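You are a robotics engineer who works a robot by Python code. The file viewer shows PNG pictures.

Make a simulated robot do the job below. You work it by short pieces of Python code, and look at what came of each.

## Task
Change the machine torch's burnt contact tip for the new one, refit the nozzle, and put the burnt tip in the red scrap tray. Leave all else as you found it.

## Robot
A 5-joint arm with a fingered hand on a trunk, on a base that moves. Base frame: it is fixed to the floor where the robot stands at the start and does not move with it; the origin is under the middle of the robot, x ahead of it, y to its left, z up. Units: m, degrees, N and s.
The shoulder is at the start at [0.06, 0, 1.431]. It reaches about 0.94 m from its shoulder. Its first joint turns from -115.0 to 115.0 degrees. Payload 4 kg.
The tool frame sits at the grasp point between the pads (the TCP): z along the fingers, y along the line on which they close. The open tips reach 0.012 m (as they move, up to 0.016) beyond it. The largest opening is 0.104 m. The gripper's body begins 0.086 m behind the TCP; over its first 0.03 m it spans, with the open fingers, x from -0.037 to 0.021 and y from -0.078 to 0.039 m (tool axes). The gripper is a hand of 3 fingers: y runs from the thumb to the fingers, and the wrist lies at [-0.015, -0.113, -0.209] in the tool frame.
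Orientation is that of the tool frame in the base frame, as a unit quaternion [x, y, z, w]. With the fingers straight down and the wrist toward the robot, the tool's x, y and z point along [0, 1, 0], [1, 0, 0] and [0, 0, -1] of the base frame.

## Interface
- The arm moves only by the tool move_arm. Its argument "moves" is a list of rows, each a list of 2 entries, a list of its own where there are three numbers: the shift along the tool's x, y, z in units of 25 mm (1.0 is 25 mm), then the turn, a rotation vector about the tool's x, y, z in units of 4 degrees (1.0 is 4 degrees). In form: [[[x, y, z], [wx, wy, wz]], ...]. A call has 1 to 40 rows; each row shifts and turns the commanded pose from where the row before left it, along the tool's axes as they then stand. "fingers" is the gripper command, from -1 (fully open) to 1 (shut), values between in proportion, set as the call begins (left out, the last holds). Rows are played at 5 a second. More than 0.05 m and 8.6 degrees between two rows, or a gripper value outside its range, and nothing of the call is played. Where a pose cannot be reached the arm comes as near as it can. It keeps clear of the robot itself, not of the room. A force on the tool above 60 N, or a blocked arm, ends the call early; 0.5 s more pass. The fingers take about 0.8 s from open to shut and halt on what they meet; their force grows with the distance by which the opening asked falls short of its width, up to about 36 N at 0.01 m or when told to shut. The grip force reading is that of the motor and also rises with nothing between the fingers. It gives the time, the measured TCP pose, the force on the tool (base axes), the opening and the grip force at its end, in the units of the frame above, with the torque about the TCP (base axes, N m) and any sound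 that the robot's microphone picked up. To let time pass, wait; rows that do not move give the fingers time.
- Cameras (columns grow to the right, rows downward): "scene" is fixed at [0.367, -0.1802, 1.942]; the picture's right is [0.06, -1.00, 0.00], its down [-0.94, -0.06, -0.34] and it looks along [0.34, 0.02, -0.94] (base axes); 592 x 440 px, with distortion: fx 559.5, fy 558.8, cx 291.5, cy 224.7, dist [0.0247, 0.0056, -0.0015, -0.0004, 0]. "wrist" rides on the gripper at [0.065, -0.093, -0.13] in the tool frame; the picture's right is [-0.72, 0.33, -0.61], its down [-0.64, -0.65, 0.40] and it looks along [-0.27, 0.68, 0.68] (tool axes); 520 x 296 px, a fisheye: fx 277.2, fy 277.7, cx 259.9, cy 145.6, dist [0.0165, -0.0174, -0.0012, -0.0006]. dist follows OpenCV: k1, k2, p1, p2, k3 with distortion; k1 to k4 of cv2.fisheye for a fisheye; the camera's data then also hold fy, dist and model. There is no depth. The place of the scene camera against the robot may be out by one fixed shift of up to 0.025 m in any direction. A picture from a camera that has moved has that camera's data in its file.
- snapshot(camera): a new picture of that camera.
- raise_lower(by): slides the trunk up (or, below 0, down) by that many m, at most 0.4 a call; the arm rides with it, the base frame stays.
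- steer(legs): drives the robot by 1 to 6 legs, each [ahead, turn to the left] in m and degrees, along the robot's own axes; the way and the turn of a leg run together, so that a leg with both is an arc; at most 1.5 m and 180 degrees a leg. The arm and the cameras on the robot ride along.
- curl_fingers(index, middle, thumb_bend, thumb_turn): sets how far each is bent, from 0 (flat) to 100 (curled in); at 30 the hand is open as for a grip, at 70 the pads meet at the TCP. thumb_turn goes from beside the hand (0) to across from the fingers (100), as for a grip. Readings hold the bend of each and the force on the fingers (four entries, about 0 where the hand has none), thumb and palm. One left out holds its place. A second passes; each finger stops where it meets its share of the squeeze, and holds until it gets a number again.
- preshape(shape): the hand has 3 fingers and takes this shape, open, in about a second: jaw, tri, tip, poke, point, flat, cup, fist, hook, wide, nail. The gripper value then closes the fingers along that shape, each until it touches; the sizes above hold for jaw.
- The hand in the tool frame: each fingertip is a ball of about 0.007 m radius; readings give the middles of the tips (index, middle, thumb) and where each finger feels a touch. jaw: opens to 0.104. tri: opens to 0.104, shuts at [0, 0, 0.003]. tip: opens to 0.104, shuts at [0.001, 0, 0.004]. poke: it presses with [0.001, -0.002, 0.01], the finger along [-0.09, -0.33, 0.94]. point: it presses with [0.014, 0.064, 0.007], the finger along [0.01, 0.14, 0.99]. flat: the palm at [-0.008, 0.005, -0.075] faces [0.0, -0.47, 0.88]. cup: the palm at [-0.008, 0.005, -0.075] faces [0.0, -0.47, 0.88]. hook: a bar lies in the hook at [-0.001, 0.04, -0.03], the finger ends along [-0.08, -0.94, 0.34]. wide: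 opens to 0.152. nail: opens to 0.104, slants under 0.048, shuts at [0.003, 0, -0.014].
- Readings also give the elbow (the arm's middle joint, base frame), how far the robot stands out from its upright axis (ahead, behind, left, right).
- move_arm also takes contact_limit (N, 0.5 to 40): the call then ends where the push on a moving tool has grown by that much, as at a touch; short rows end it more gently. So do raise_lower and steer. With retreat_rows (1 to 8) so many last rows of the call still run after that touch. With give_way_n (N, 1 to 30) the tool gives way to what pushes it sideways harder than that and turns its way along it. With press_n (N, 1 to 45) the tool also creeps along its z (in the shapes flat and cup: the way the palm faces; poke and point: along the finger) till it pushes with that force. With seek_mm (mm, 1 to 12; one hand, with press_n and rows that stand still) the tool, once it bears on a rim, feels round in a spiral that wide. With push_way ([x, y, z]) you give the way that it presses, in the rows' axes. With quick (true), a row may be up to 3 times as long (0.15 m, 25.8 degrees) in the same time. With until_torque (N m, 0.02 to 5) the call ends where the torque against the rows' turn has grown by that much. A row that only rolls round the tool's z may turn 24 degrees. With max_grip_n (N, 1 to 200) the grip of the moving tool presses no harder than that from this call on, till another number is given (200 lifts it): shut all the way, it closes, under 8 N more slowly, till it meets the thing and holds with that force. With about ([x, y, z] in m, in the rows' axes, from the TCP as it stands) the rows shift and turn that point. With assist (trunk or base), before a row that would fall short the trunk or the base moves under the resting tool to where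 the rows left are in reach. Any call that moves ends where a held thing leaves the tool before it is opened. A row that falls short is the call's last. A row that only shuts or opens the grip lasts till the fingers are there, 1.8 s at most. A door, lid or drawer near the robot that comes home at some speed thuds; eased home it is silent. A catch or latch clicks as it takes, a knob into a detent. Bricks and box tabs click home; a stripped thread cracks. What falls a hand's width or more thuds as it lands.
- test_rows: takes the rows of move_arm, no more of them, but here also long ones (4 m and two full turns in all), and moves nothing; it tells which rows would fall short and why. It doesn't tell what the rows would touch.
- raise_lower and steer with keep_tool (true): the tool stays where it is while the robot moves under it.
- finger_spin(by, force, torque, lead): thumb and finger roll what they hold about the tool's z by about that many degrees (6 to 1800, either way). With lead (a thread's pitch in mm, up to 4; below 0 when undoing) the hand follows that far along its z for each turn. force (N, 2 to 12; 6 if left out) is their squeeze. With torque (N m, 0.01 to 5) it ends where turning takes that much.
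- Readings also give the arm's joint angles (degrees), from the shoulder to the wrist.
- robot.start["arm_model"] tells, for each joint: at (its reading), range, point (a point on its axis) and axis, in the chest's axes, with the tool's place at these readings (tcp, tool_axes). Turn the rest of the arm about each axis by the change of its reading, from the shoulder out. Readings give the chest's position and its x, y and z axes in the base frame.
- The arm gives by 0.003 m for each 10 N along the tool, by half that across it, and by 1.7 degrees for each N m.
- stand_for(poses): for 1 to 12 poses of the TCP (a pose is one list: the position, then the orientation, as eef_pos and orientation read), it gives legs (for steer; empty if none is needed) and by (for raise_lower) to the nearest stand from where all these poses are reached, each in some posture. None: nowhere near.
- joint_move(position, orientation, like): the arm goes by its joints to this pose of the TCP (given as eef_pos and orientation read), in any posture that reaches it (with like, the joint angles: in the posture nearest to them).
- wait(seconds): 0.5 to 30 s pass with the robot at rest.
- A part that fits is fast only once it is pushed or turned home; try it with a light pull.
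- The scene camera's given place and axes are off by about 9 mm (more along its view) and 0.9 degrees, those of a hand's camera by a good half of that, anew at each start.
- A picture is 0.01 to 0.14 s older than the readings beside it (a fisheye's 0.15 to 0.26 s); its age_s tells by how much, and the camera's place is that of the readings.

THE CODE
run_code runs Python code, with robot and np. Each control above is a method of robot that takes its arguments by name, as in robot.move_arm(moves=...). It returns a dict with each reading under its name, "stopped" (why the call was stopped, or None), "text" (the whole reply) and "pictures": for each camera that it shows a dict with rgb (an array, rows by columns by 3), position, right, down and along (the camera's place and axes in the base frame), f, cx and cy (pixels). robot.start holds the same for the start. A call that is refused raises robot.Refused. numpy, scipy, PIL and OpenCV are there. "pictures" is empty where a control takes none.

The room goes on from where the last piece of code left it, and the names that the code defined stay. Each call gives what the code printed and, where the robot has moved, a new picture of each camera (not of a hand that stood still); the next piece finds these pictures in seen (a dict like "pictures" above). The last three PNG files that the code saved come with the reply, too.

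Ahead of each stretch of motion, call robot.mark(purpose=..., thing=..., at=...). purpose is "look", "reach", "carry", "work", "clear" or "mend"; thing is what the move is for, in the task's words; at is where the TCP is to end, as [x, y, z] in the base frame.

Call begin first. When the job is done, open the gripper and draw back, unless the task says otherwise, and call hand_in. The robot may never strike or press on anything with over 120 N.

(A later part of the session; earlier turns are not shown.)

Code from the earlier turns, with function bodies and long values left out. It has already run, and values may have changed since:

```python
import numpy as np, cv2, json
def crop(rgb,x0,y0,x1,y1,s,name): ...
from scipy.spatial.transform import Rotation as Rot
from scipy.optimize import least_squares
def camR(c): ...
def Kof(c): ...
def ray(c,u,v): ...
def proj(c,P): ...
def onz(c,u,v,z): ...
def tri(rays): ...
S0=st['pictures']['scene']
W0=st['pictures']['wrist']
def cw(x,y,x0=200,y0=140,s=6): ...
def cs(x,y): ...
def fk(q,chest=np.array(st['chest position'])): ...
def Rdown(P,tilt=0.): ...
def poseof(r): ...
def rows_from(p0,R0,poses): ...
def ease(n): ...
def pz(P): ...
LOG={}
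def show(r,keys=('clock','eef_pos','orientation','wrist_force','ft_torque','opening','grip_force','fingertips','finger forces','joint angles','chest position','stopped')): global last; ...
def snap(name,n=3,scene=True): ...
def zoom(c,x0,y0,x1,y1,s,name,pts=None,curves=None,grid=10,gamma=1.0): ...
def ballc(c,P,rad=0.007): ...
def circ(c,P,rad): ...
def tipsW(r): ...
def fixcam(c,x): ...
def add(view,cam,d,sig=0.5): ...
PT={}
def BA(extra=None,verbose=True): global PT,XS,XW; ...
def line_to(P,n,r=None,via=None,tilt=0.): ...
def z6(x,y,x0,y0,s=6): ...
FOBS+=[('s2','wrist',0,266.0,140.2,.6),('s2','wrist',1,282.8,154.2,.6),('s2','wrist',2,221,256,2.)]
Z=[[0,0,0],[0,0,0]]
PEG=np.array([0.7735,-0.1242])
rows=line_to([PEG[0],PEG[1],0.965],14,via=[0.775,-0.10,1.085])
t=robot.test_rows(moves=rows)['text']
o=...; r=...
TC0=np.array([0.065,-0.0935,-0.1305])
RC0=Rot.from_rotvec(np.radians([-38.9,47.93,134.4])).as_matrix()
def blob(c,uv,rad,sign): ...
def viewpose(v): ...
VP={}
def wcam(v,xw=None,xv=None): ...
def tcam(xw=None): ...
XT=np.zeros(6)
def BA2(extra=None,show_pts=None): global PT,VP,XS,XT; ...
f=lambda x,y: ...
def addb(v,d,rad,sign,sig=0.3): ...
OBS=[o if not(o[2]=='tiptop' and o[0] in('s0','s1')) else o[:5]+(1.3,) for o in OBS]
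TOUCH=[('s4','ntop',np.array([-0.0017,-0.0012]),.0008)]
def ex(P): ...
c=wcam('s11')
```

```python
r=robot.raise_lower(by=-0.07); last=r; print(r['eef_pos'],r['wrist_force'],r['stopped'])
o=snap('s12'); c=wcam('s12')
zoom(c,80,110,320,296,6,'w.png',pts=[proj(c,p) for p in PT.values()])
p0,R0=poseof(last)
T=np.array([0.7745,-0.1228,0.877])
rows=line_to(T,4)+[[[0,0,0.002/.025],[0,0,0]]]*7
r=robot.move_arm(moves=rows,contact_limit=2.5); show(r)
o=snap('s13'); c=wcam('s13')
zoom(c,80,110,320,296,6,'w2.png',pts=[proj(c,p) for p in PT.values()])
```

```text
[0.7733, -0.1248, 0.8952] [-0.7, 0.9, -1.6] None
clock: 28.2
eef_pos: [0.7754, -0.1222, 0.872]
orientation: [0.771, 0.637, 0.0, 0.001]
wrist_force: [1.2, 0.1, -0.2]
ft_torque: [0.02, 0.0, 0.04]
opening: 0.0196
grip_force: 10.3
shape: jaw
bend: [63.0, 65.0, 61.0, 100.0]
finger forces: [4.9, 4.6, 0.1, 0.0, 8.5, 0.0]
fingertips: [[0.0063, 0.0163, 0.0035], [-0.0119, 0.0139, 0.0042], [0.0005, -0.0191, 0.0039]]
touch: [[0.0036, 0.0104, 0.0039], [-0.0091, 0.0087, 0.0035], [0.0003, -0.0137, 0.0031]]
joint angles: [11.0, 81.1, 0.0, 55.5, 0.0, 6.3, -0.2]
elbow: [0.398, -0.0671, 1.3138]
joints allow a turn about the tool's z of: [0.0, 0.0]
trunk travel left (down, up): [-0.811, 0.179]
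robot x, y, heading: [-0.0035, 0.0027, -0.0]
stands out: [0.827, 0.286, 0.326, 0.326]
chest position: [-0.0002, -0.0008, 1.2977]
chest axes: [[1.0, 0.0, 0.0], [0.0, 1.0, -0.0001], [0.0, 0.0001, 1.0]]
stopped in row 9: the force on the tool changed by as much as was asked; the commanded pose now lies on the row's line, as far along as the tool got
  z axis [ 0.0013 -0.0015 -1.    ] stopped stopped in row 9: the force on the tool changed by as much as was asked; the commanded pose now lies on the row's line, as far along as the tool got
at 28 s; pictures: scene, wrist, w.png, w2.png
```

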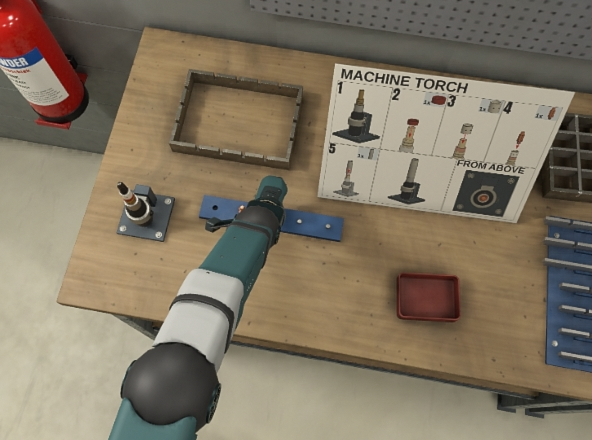

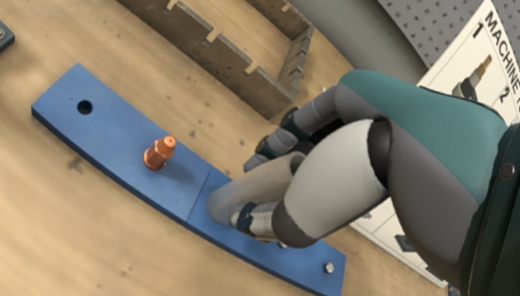

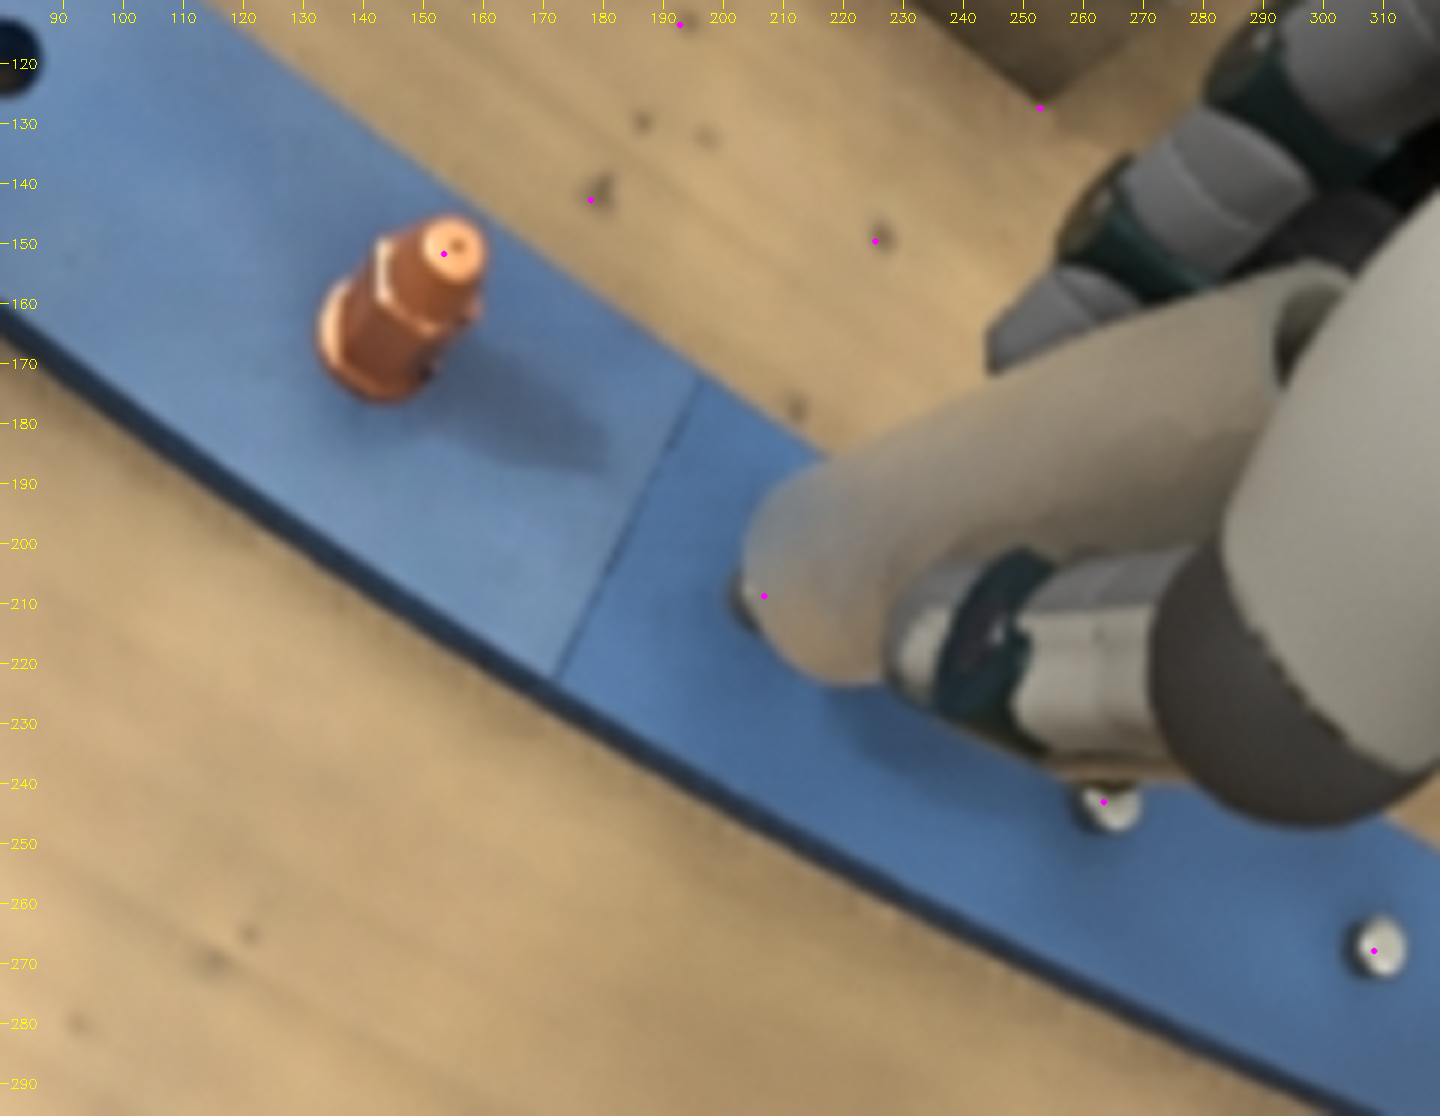

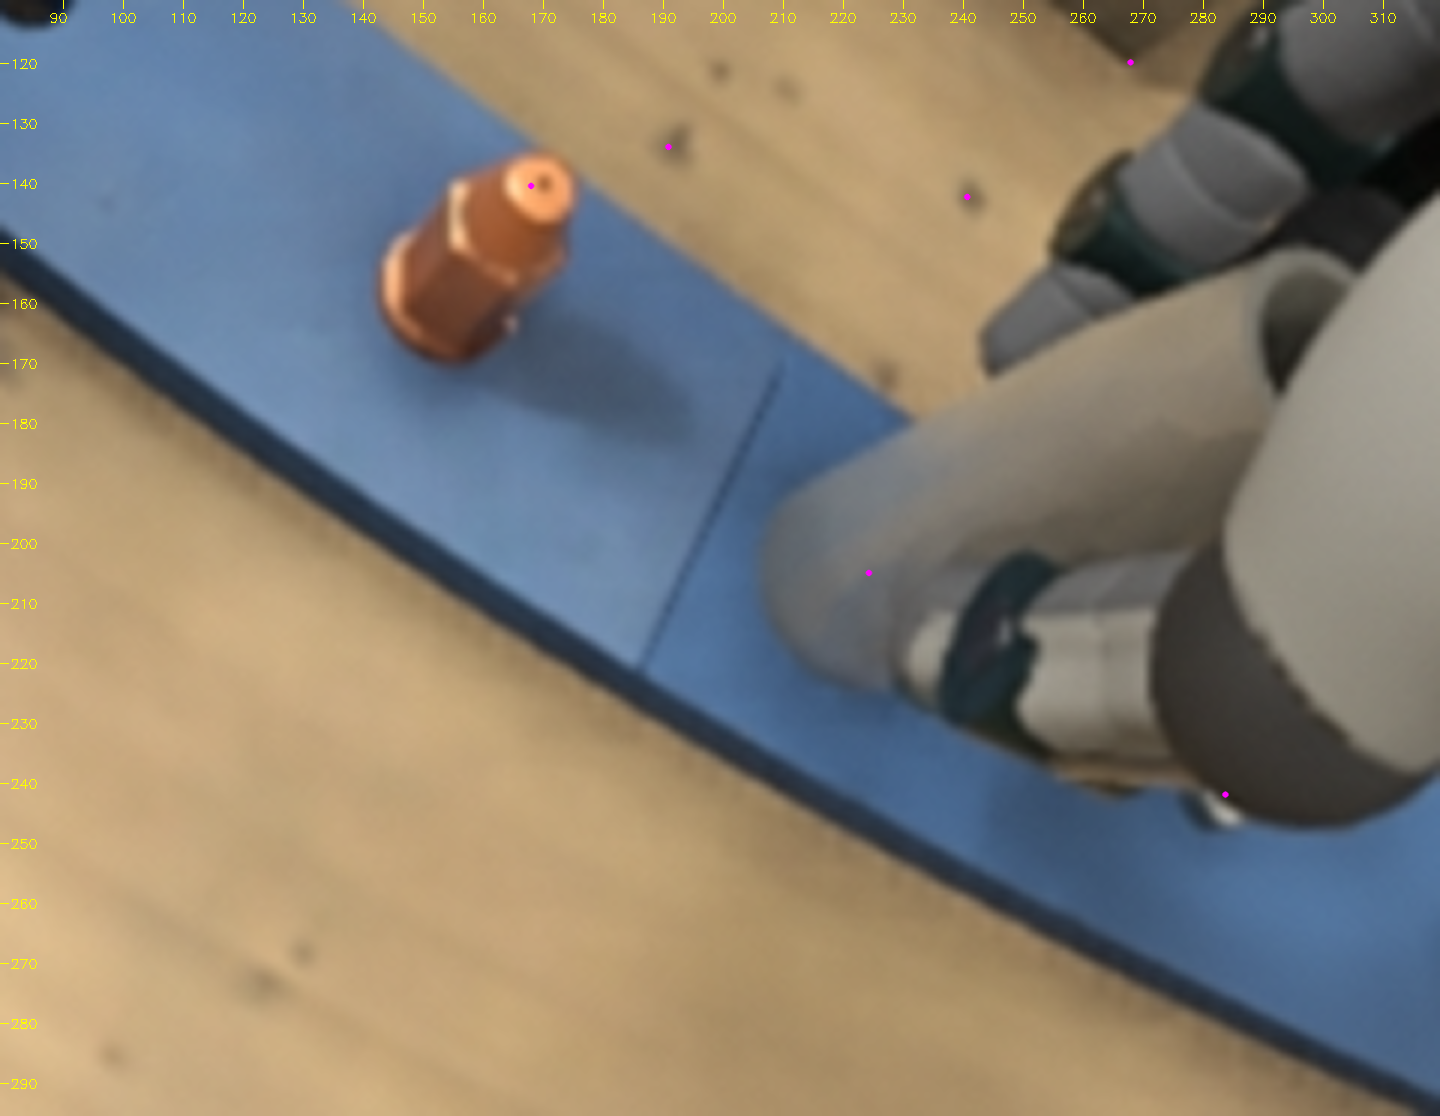

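```python
f=lambda x,y:z6(x,y,80,110)
add('s12','wrist',dict(tiptop=f(456,247),peg3=f(1381,946),k1=f(599,193),k2=f(880,236)),.35)
add('s13','wrist',dict(tiptop=f(542,185),k1=f(675,145),k2=f(969,196)),.35)
addb('s12',dict(hole=(80,119)),8,-1); addb('s13',dict(hole=(85,107)),9,-1)
for v,uv in (('s11',f(134,964)),('s12',f(212,962)),('s13',f(263,983))): addb(v,dict(k5=uv),3.5,-1,.5)
BA2(ex,show_pts=['ntop','peg1','tiptop','hole','sp1'])
def nozzle_curves(c,bot,axis=(0,0,1.),L=0.080):
    a=np.array(axis,float);a/=np.linalg.norm(a);u=np.cross(a,[1,0,0]);u/=np.linalg.norm(u);w=np.cross(a,u);t=np.linspace(0,2*np.pi,50)
    ring=np.outer(np.cos(t),u)+np.outer(np.sin(t),w)
    return [proj(c,np.array(bot)+a*h+r*ring) for h,r in((0,.0135),(.03,.0135),(L-.02,.0135),(L,.011))]
c=wcam('s4'); zoom(c,180,135,320,245,9,'w.png',curves=nozzle_curves(c,PT['ntop']-[0,0,.08]))
c=wcam('s13'); b=c['p']+c['R']@[-0.0005,-0.0005,0]; b[2]=0.830
print(b); zoom(c,180,135,320,245,9,'w2.png',curves=nozzle_curves(c,b))
c=wcam('s12'); b=c['p']+c['R']@[-0.0005,-0.0005,0.0415]
zoom(c,180,135,320,245,9,'w3.png',curves=nozzle_curves(c,b))
```

```text
cost 22.1 XT [-0.0023 -0.0026  0.0023] [-0.55  0.1  -0.11] [0.7 1.  0.9] XS [0.0046 0.0037 0.011 ] [ 0.04  0.43 -0.47]
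hole [ 0.7877 -0.0044  0.8302] [1.1 0.7 1.3]
ntop [0.7515 0.1401 1.0157] [0.7 0.5 1.1]
peg1 [ 0.7748 -0.1237  0.8357] [1.  0.8 1.6]
sp1 [0.9154 0.1958 0.8181] [1.8 0.9 1.5]
tiptop [ 0.7816 -0.0643  0.8612] [1.3 0.7 2. ]
[('scene', 'frameNR', array([-0.1,  1.4])), ('s0', 'nl', array([ 1.1, -0.1])), ('s1', 'rackNL', array([ 1.3, -0.5])), ('s1', 'wrist', 0, array([-0.2,  1. ])), ('s1', 'wrist', 2, array([ 1.5, -0.3])), ('s2', 'wrist', 2, array([ 3. , -0.4]))]
[ 0.77404312 -0.12349949  0.83      ]
at 28 s; pictures: w.png, w2.png, w3.png
```

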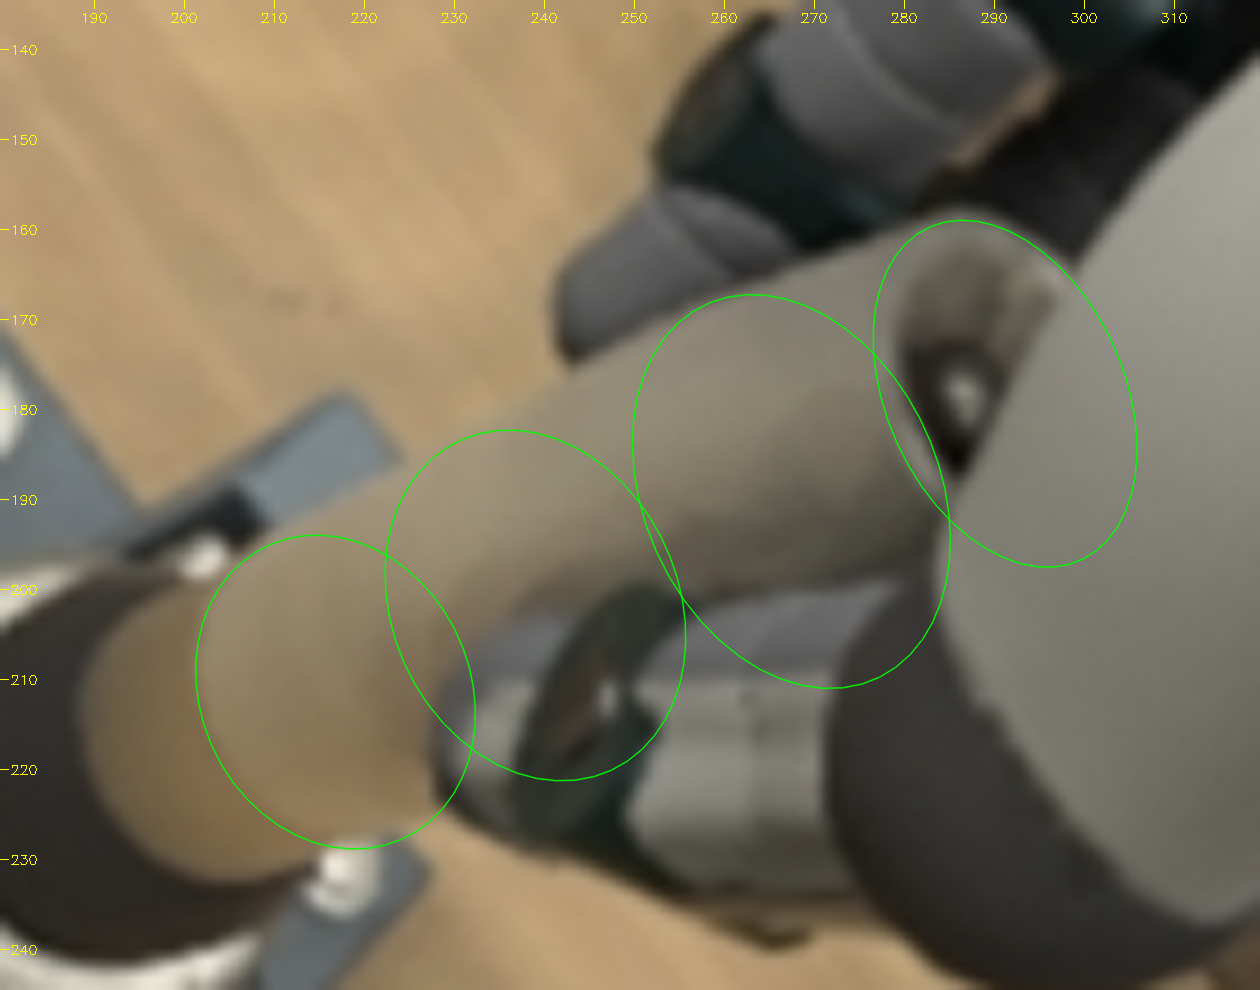

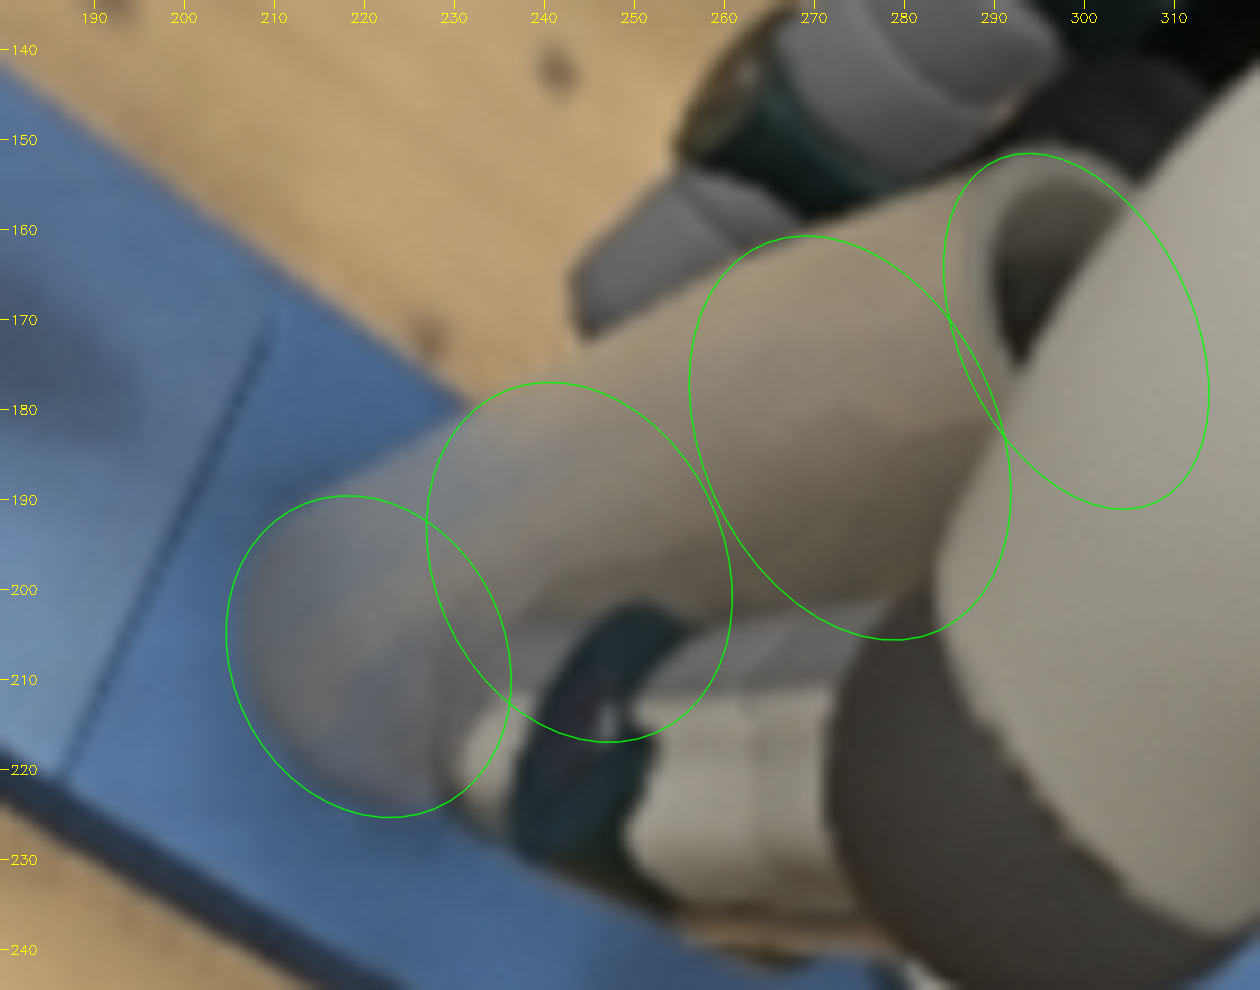

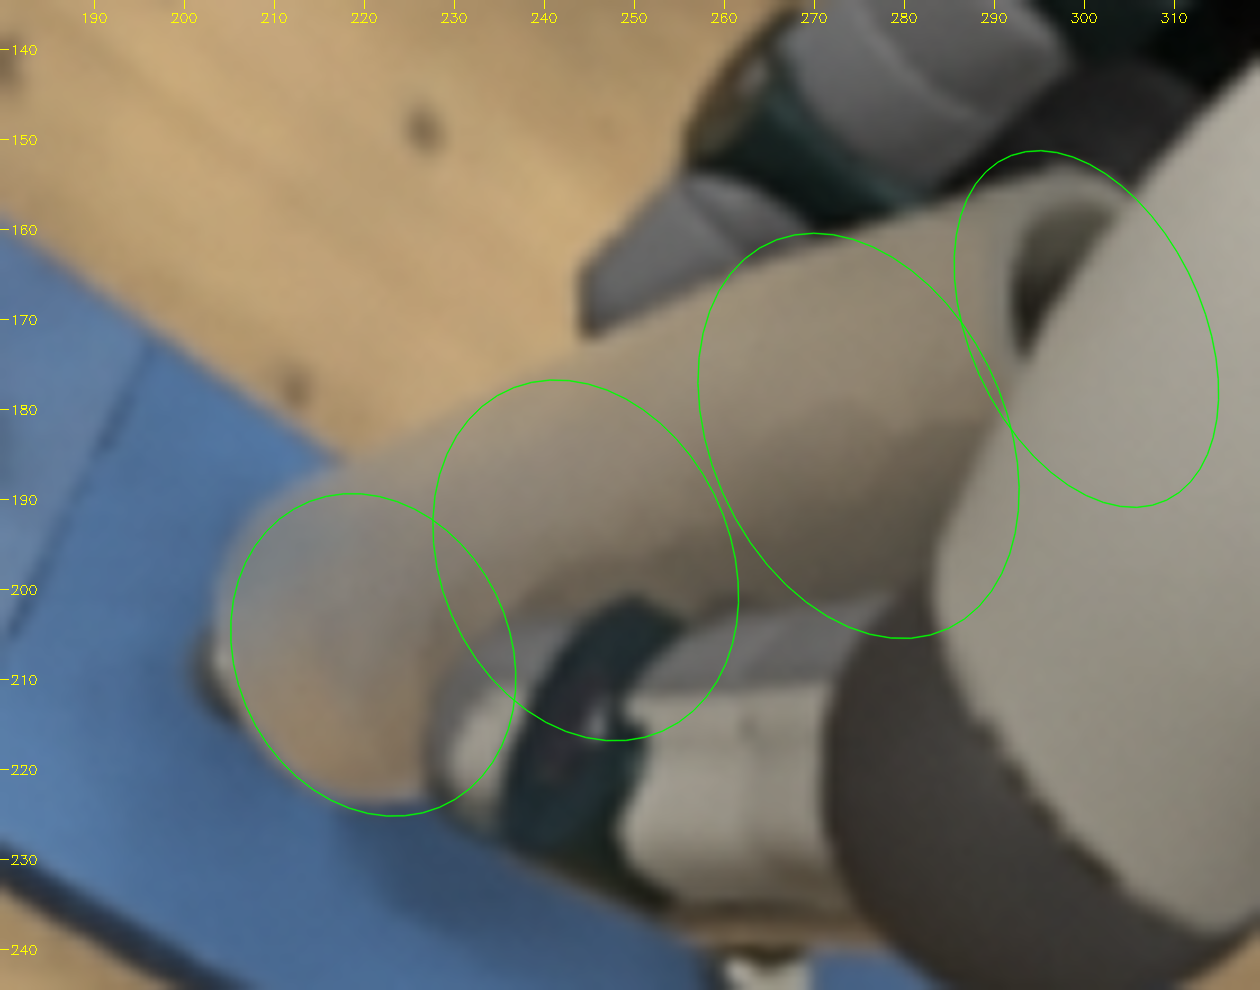

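```python
NOZ=np.array([0.7745,-0.1235]); NOZ_Z=0.872
def path_to(pts,n,r=None):
    """smooth path (Bezier through control points), fingers down"""
    from scipy.special import comb
    p0,R0=poseof(r or last); Cp=np.array([p0]+[np.array(p,float) for p in pts]); m=len(Cp)-1
    tt=np.linspace(0,1,400); B=np.stack([comb(m,k)*tt**k*(1-tt)**(m-k) for k in range(m+1)],1)@Cp
    s=np.r_[0,np.cumsum(np.linalg.norm(np.diff(B,axis=0),axis=1))]; s/=s[-1]
    dR=Rot.from_matrix(Rdown(p0).T@R0).as_rotvec(); poses=[]
    for t in ease(n):
        p=np.array([np.interp(t,s,B[:,i]) for i in range(3)]); poses.append((p,Rdown(p)@Rot.from_rotvec(dR*(1-t)).as_matrix()))
    path_to.poses=poses
    return rows_from(p0,R0,poses)
AX=PT['ntop'].copy()
H=np.array([AX[0],AX[1],1.042])
p0,_=poseof(last)
rows=path_to([p0+[0,0,.10],p0+[0,0,.16],p0+[0,0.03,.21],[0.755,0.11,1.07],H],18)
print(np.array([p for p,_ in path_to.poses]).round(3)); print(max(np.linalg.norm(x[0]) for x in rows)*.025)
t=robot.test_rows(moves=rows)['text']; print(t)
if 'every row is in reach' in t:
    robot.mark(purpose='clear',thing='nozzle',at=[p0[0],p0[1],0.95])
    r=robot.move_arm(moves=[Z]*2,fingers=-0.15); last=r; print(r['opening'],r['finger forces'],r['stopped'])
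    o=snap('s14'); c=wcam('s14')
    zoom(c,130,110,320,270,7,'w.png',curves=nozzle_curves(c,[NOZ[0],NOZ[1],.83]))
```

```text
[[ 0.775 -0.122  0.885]
 [ 0.775 -0.122  0.9  ]
 [ 0.775 -0.122  0.919]
 [ 0.775 -0.121  0.94 ]
 [ 0.775 -0.118  0.964]
 [ 0.775 -0.112  0.988]
 [ 0.774 -0.1    1.012]
 [ 0.772 -0.08   1.032]
 [ 0.77  -0.055  1.046]
 [ 0.768 -0.028  1.054]
 [ 0.765 -0.     1.059]
 [ 0.763  0.027  1.061]
 [ 0.76   0.052  1.061]
 [ 0.758  0.075  1.06 ]
 [ 0.756  0.096  1.057]
 [ 0.754  0.114  1.053]
 [ 0.753  0.129  1.048]
 [ 0.751  0.14   1.042]]
0.028603999436898543
every row is in reach
fingertips at the last pose, as now bent (base frame): [[0.766, 0.148, 1.039], [0.767, 0.13, 1.039], [0.733, 0.135, 1.04]]
0.058 [0.1, 0.0, 0.0, 0.1, 0.0, 0.0] None
at 30 s; pictures: scene, wrist, w.png
```

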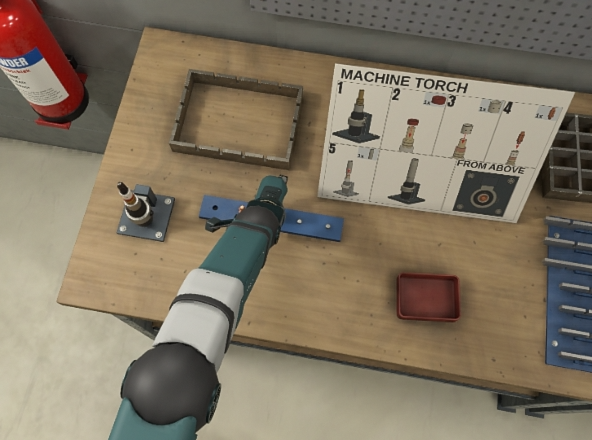

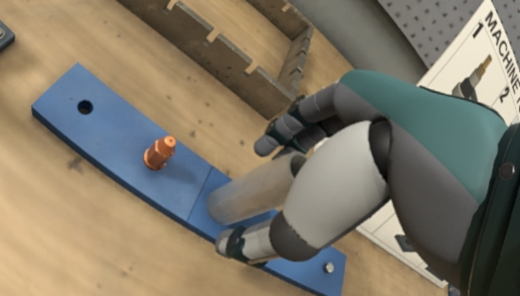

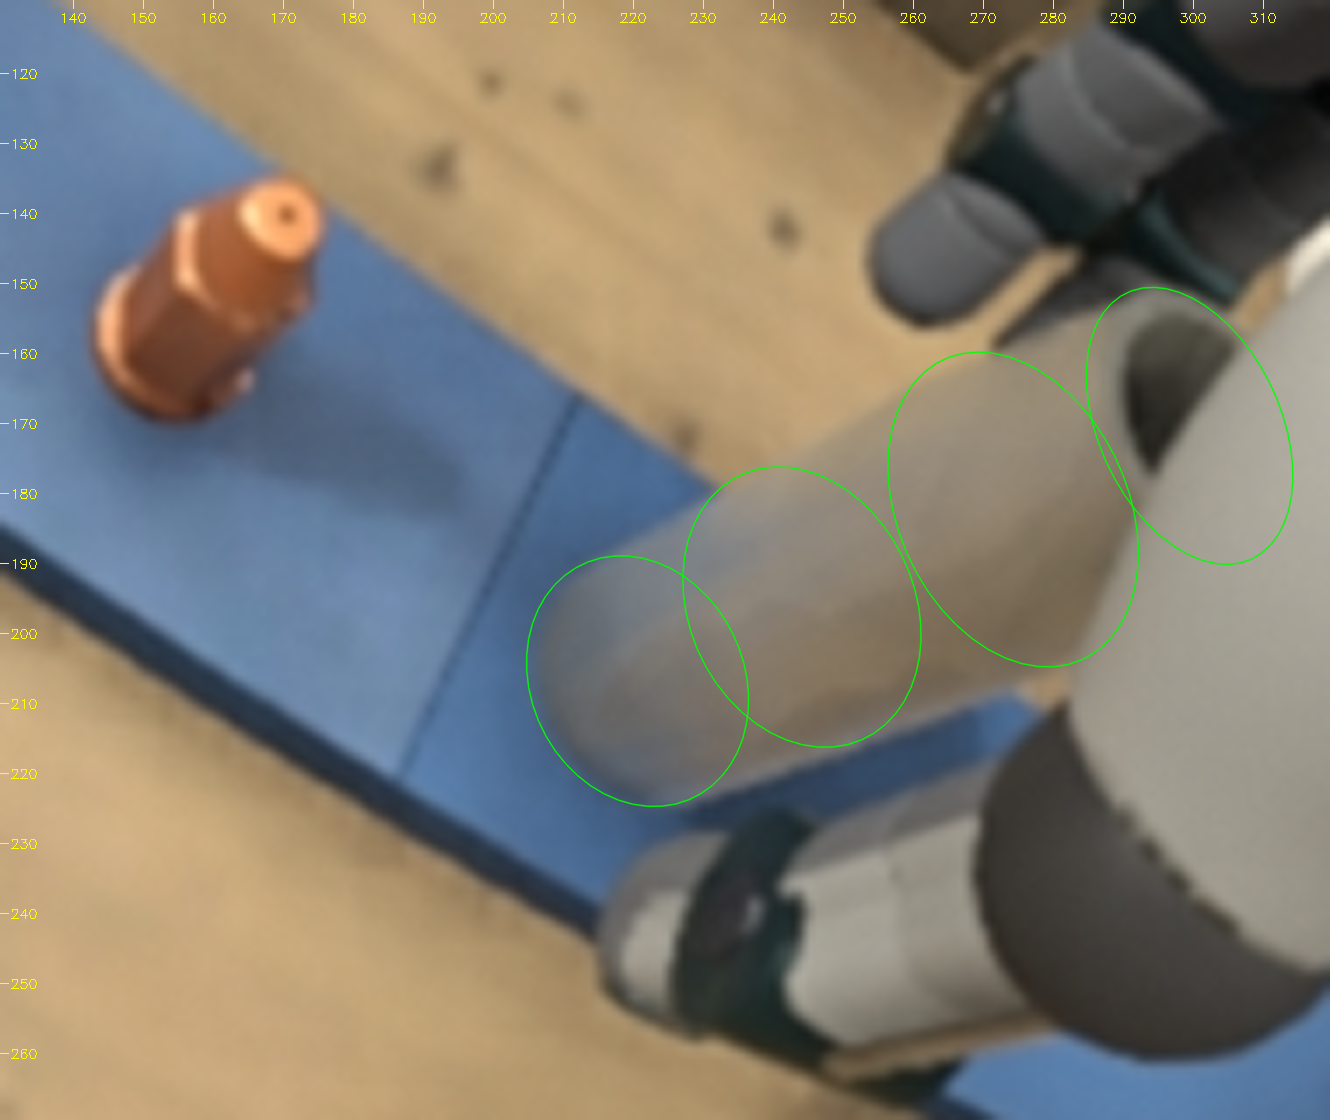

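```python
robot.mark(purpose='reach',thing='burnt contact tip',at=[AX[0],AX[1],0.995])
r=robot.move_arm(moves=rows); last=r; print(r['eef_pos'],r['stopped'])
r=robot.preshape(shape='tip'); show(r)
o=snap('s15'); c=wcam('s15')
zoom(c,80,110,320,296,6,'w.png',pts=[proj(c,p) for p in PT.values()],curves=[ballc(tcam(),np.array(t)) for t in last['fingertips']])
zoom(c,170,180,250,245,16,'w2.png',gamma=0.6)
```

```text
[0.7502, 0.1385, 1.0422] None
clock: 34.6
eef_pos: [0.7498, 0.1389, 1.0422]
orientation: [0.642, 0.767, 0.001, 0.001]
wrist_force: [1.5, 0.5, 0.2]
ft_torque: [0.0, 0.02, -0.03]
opening: 0.0963
grip_force: 0.1
shape: tip
bend: [32.0, 90.0, 33.0, 98.0]
finger forces: [0.1, 0.0, 0.0, 0.1, 0.0, 0.0]
fingertips: [[-0.0002, 0.0578, 0.0024], [-0.0085, -0.0038, -0.0427], [0.0002, -0.0591, 0.0018]]
joint angles: [-10.1, 55.4, 0.0, 76.3, 0.0, 11.1, 0.0]
elbow: [0.3548, 0.0537, 1.4597]
trunk travel left (down, up): [-0.811, 0.179]
robot x, y, heading: [-0.0035, 0.0027, -0.0]
stands out: [0.816, 0.286, 0.326, 0.326]
chest position: [-0.0001, -0.0007, 1.2978]
chest axes: [[1.0, 0.0, -0.0001], [0.0, 1.0, -0.0001], [0.0001, 0.0001, 1.0]]
  z axis [ 2.8e-03  2.0e-04 -1.0e+00] stopped None
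at 38 s; pictures: scene, wrist, w.png, w2.png
```

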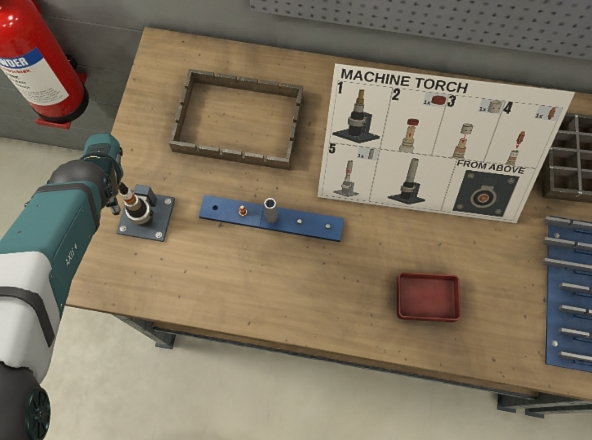

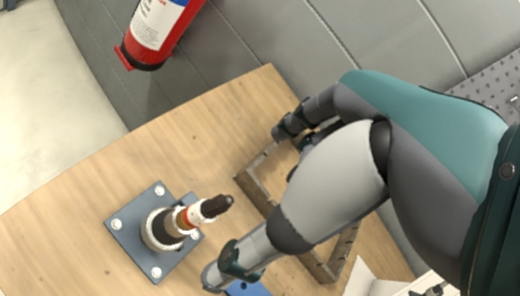

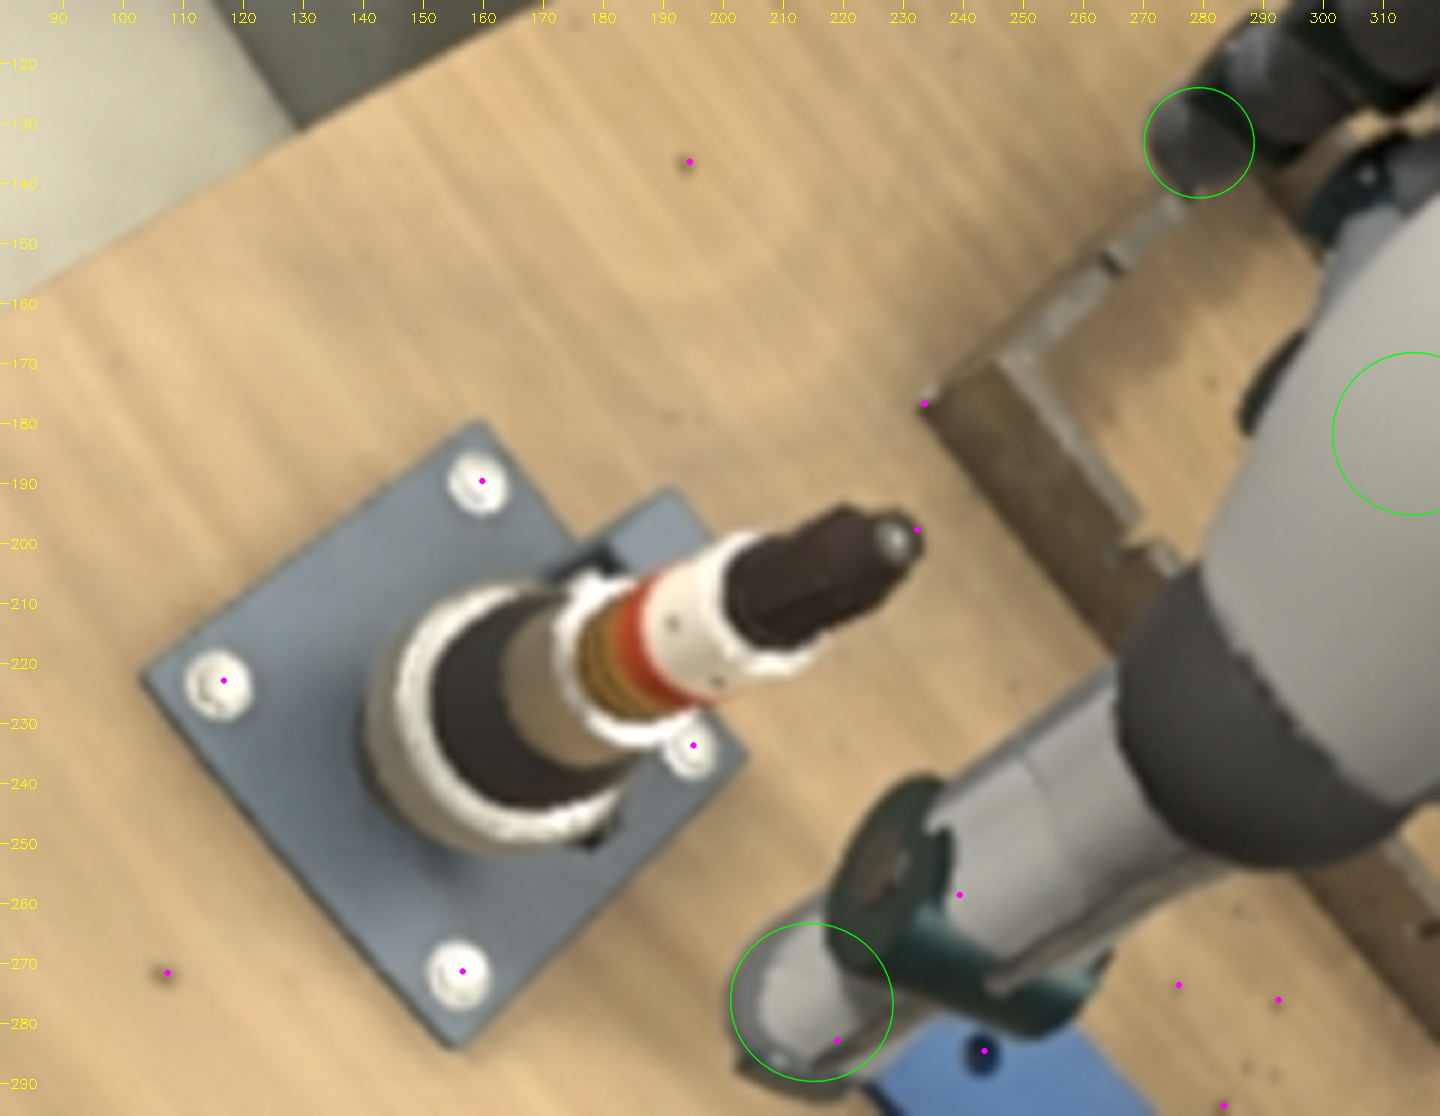

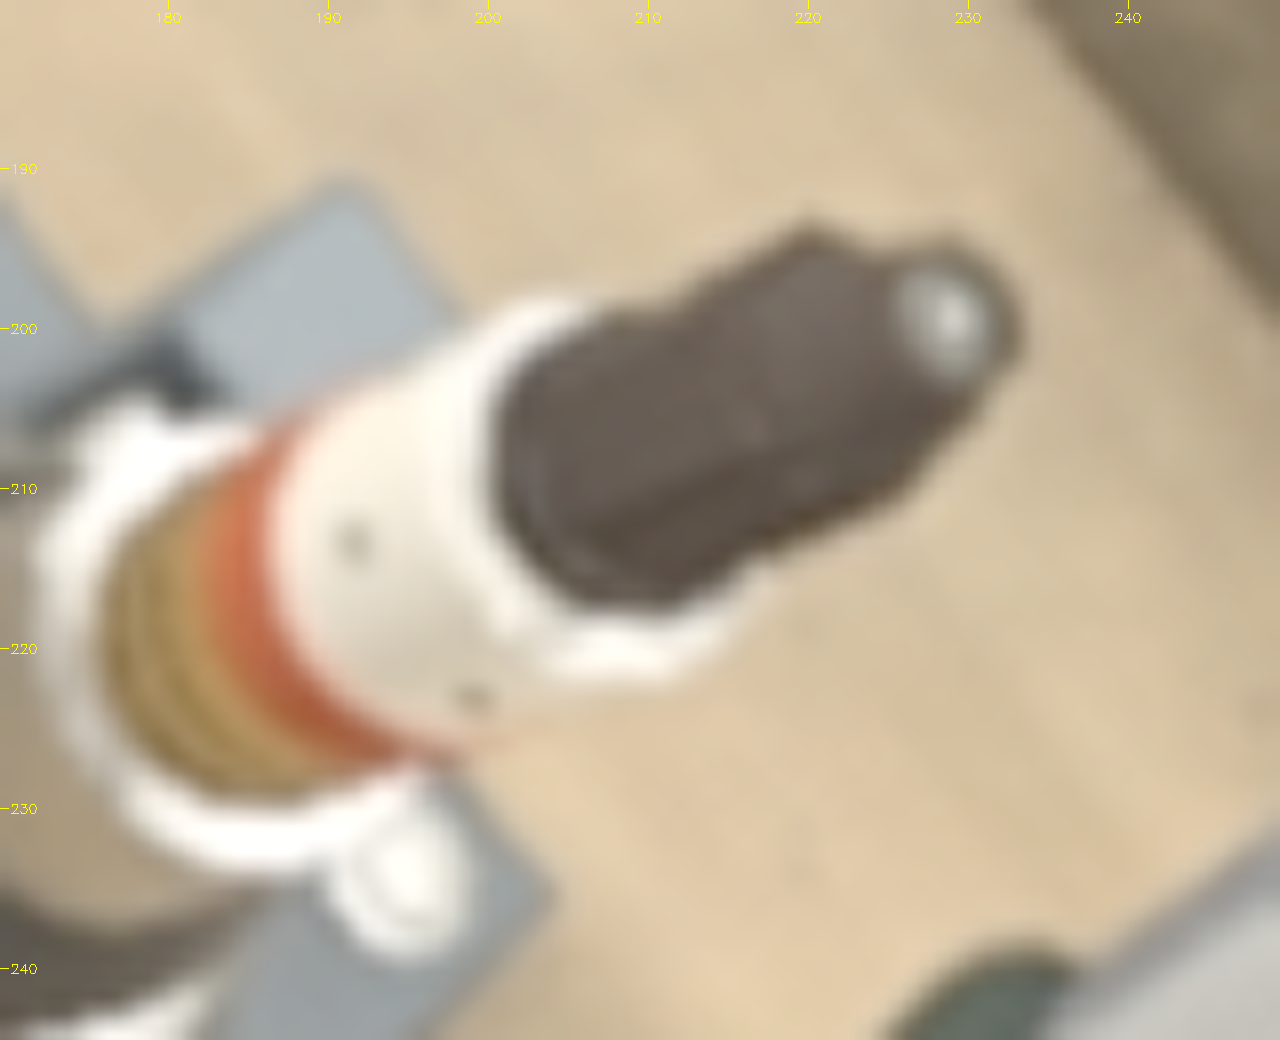

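```python
f=lambda x,y:z6(x,y,80,110)
addb('s15',dict(b1=f(219,685),b2=f(460,974),b4=f(479,483)),7.5,1); addb('s15',dict(sp1=f(686,164),sp2=f(164,975),hole=f(982,1055)),4.5,-1)
add('s15','wrist',dict(bead=z6(951,318,170,180,16)),.3); add('s2','wrist',dict(bead=z6(1048,398,130,170,11)),.3); add('s1','wrist',dict(bead=z6(460,680,190,100,12)),.3); add('s4','wrist',dict(bead=z6(961,392,180,135,9)),.4)
FOBS+=[('s15','wrist',0,279.5,132.8,.7)]
BA2(ex,show_pts=['ntop','bead','peg1','tiptop','hole','sp1'])
def tip_curves(c,base,phi=0.,axis=(0,0,1.),rc=.008,hc=.003,af=.013,hh=.019,L=.031,rt=.0042,thread=0.,rth=.005):
    a=np.array(axis,float);a/=np.linalg.norm(a);w=np.cross(a,[1,0,0]);w/=np.linalg.norm(w);u=np.cross(w,a)
    def ring(h,r,n=40,ph=0): 
        t=np.linspace(0,2*np.pi,n+1)+ph; return np.array(base)+a*h+r*(np.outer(np.cos(t),u)+np.outer(np.sin(t),w))
    h0=ring(hc,af/np.sqrt(3),6,np.radians(phi+30));h1=ring(hh,af/np.sqrt(3),6,np.radians(phi+30))
    cs_=[ring(0,rc),h1,ring(L,rt)]+[np.array([h0[i],h1[i]]) for i in range(6)]
    if thread: cs_.append(ring(-thread,rth))
    return [proj(c,x) for x in cs_]
c=wcam('s14'); NT=PT['tiptop'].copy(); zoom(c,130,125,190,180,18,'w.png',curves=tip_curves(c,NT-[0,0,.031],phi=-6))
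c=wcam('s15'); AX=PT['ntop'].copy(); zoom(c,170,180,250,245,16,'w2.png',gamma=0.6,curves=tip_curves(c,[AX[0],AX[1],0.980],phi=0)+[circ(c,[AX[0],AX[1],.980],.0105),circ(c,[AX[0],AX[1],.9357],.0135)])
print(c['p'])
```

```text
cost 25.8 XT [-0.0025 -0.0029  0.0024] [-0.48  0.12 -0.06] [0.6 0.9 0.9] XS [0.0051 0.0038 0.011 ] [ 0.04  0.4  -0.48]
bead [0.7521 0.1401 1.0111] [1.3 0.6 1.6]
hole [ 0.7877 -0.0044  0.8302] [1.1 0.7 1.3]
ntop [0.7514 0.1401 1.0157] [0.7 0.4 1. ]
peg1 [ 0.7748 -0.1236  0.8356] [1.  0.8 1.6]
sp1 [0.9152 0.1958 0.8183] [1.8 0.9 1.5]
tiptop [ 0.7816 -0.0643  0.8612] [1.3 0.7 2. ]
[('scene', 'frameNR', array([-0.1,  1.4])), ('s0', 'nl', array([ 1.1, -0. ])), ('s1', 'rackNL', array([ 1.3, -0.5])), ('s1', 'wrist', 2, array([ 1.7, -0.6])), ('s2', 'wrist', 2, array([ 3.1, -0.7]))]
[0.75002985 0.13867296 1.04221218]
at 38 s; pictures: w.png, w2.png
```

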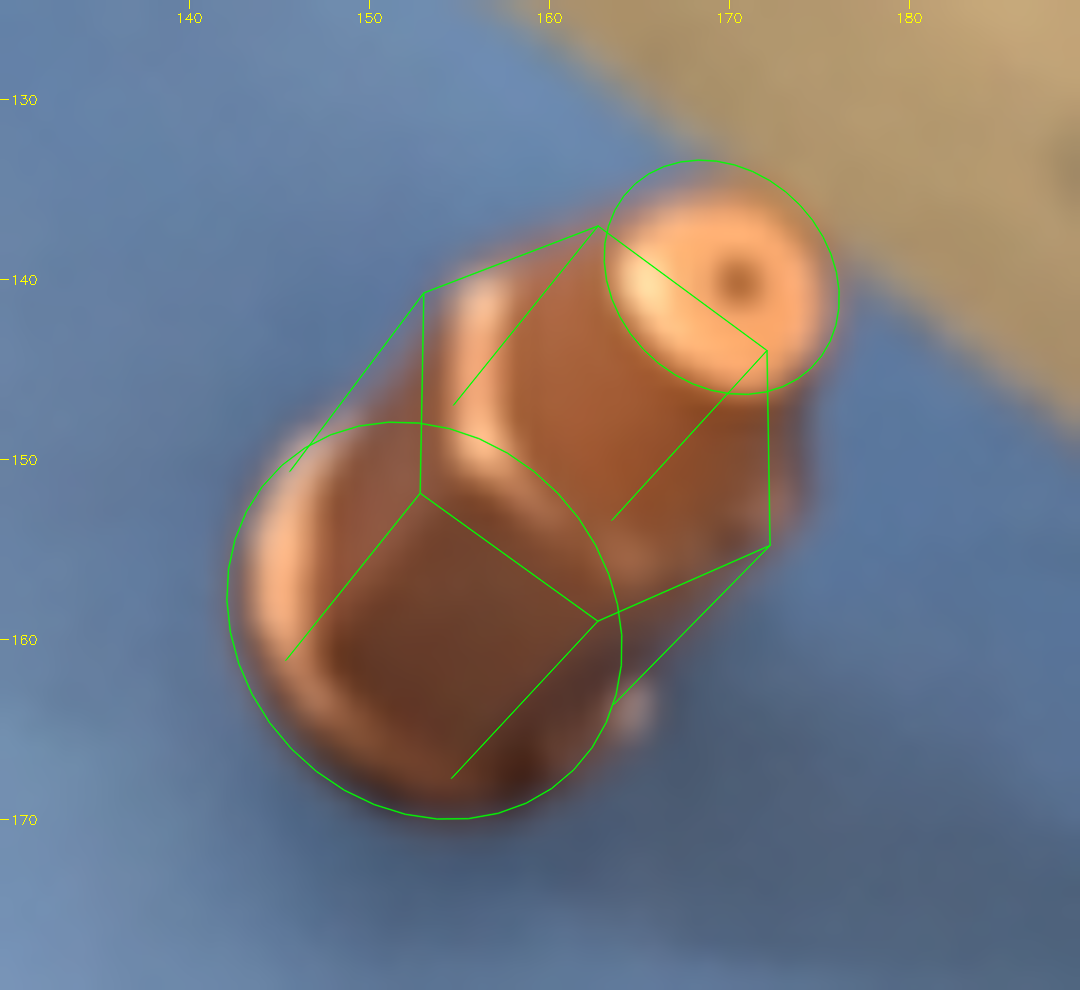

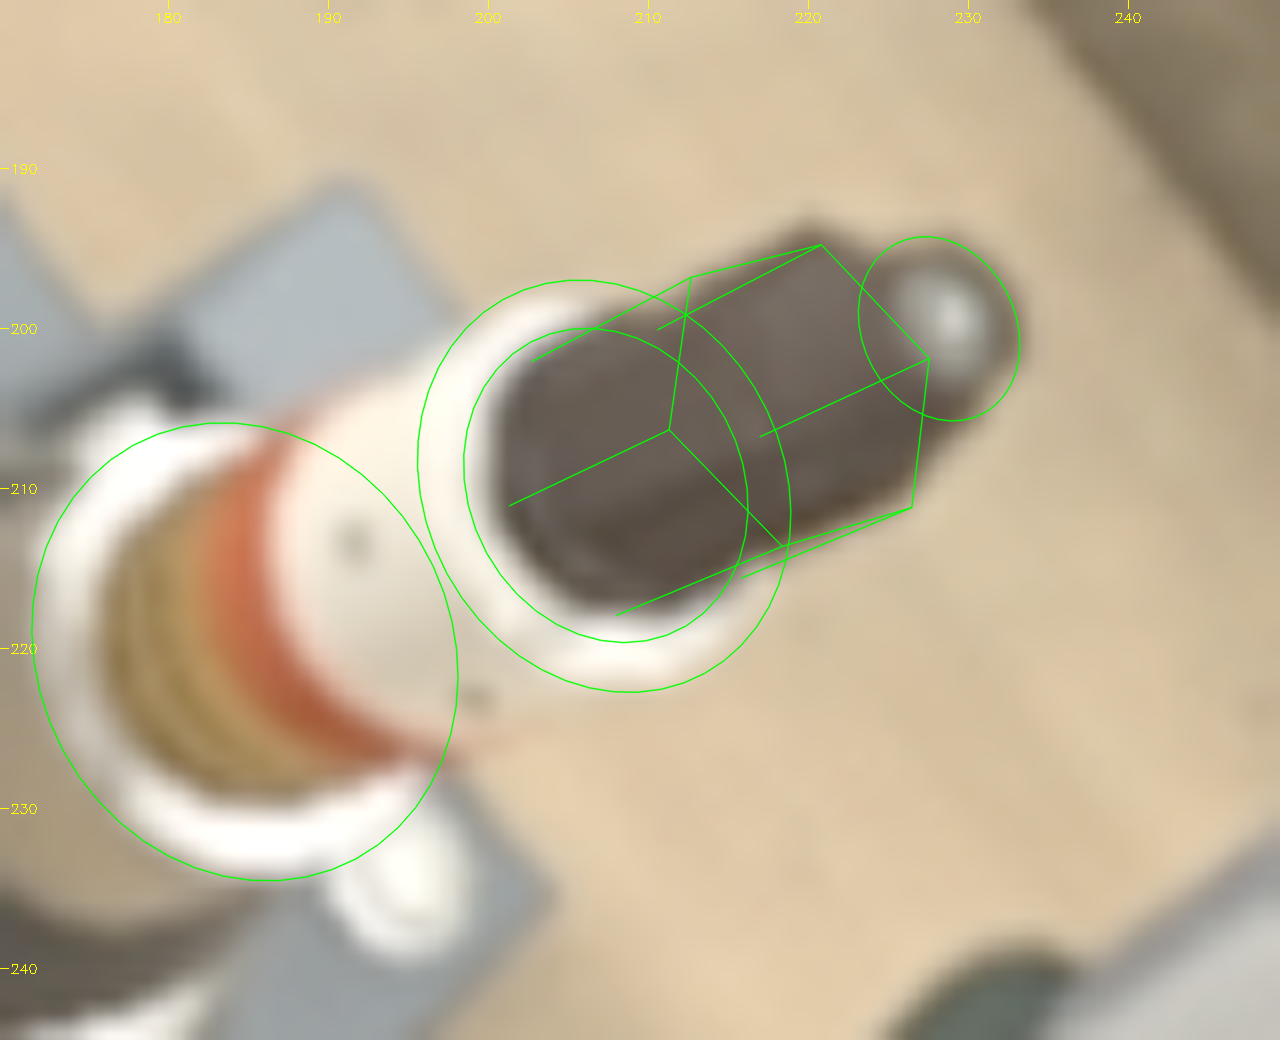

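```python
AX=np.array([0.7516,0.1401])
PG=np.array([AX[0],AX[1]-0.0003,0.998])
robot.mark(purpose='reach',thing='burnt contact tip',at=PG.tolist())
r=robot.move_arm(moves=line_to(PG,5),fingers=0.45); show(r)
def locate(v,guess=None):
    """refine a view's pose from the plate bolts and specks"""
    c0=wcam(v,xv=np.zeros(6)); img=LOG[v]['wrist']; obs=[]
    for n,rad,sg in (guess or (('b1',8,1),('b2',8,1),('b4',7.5,1),('sp1',4,-1),('sp2',4,-1),('hole',5.5,-1))):
        uv=proj(c0,PT[n])
        if not(10<uv[0]<510 and 10<uv[1]<289): continue
        b=blob(img,uv,rad,sg)
        if np.all(np.isfinite(b)) and np.hypot(*(b-uv))<3.5: obs.append((n,b))
    def res(x):
        c=wcam(v,xv=x); return np.r_[np.concatenate([(proj(c,PT[n])-b)/.3 for n,b in obs]),x/([.0006]*3+[np.radians(.15)]*3)]
    s=least_squares(res,np.zeros(6),x_scale=.01,loss='soft_l1'); VP[v]=s.x; c=wcam(v)
    print(v,[n for n,_ in obs],'cost',round(s.cost,1),'TCP',c['p'].round(4),'z',c['R'][:,2].round(4)); return c
o=snap('s16'); c=locate('s16')
print('axis in tool',(c['R'].T@(np.r_[AX,0.994]-c['p'])).round(4))
zoom(c,190,140,310,240,11,'w.png',gamma=0.7,curves=tip_curves(c,[AX[0],AX[1],0.981],af=.012,hh=.02)+[ballc(tcam(),np.array(t)) for t in last['fingertips']])
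```

```text
clock: 40.3
eef_pos: [0.7542, 0.1405, 0.9979]
orientation: [0.642, 0.767, 0.001, 0.001]
wrist_force: [0.4, 0.2, -0.1]
ft_torque: [0.0, 0.01, 0.0]
opening: 0.0326
grip_force: 6.8
shape: tip
bend: [62.0, 94.0, 55.0, 100.0]
finger forces: [0.0, 0.1, 0.1, 0.0, 0.1, 0.1]
fingertips: [[-0.0004, 0.0173, 0.0029], [-0.009, -0.0036, -0.0481], [0.0005, -0.0257, 0.0026]]
joint angles: [-10.2, 60.9, 0.0, 73.6, 0.0, 8.5, 0.0]
elbow: [0.3699, 0.0549, 1.4321]
joints allow a turn about the tool's z of: [0.0, 0.0]
trunk travel left (down, up): [-0.811, 0.179]
robot x, y, heading: [-0.0035, 0.0027, -0.0]
stands out: [0.799, 0.286, 0.326, 0.326]
chest position: [0.0, -0.0007, 1.2978]
chest axes: [[1.0, 0.0, -0.0001], [0.0, 1.0, -0.0001], [0.0001, 0.0001, 1.0]]
  z axis [ 2.8e-03  2.0e-04 -1.0e+00] stopped None
s16 ['b1', 'b2', 'b4', 'sp1', 'sp2', 'hole'] cost 2.4 TCP [0.7528 0.1393 0.9986] z [ 8.e-04 -3.e-04 -1.e+00]
axis in tool [ 0.001  -0.0011  0.0046]
at 40 s; pictures: scene, wrist, w.png
```

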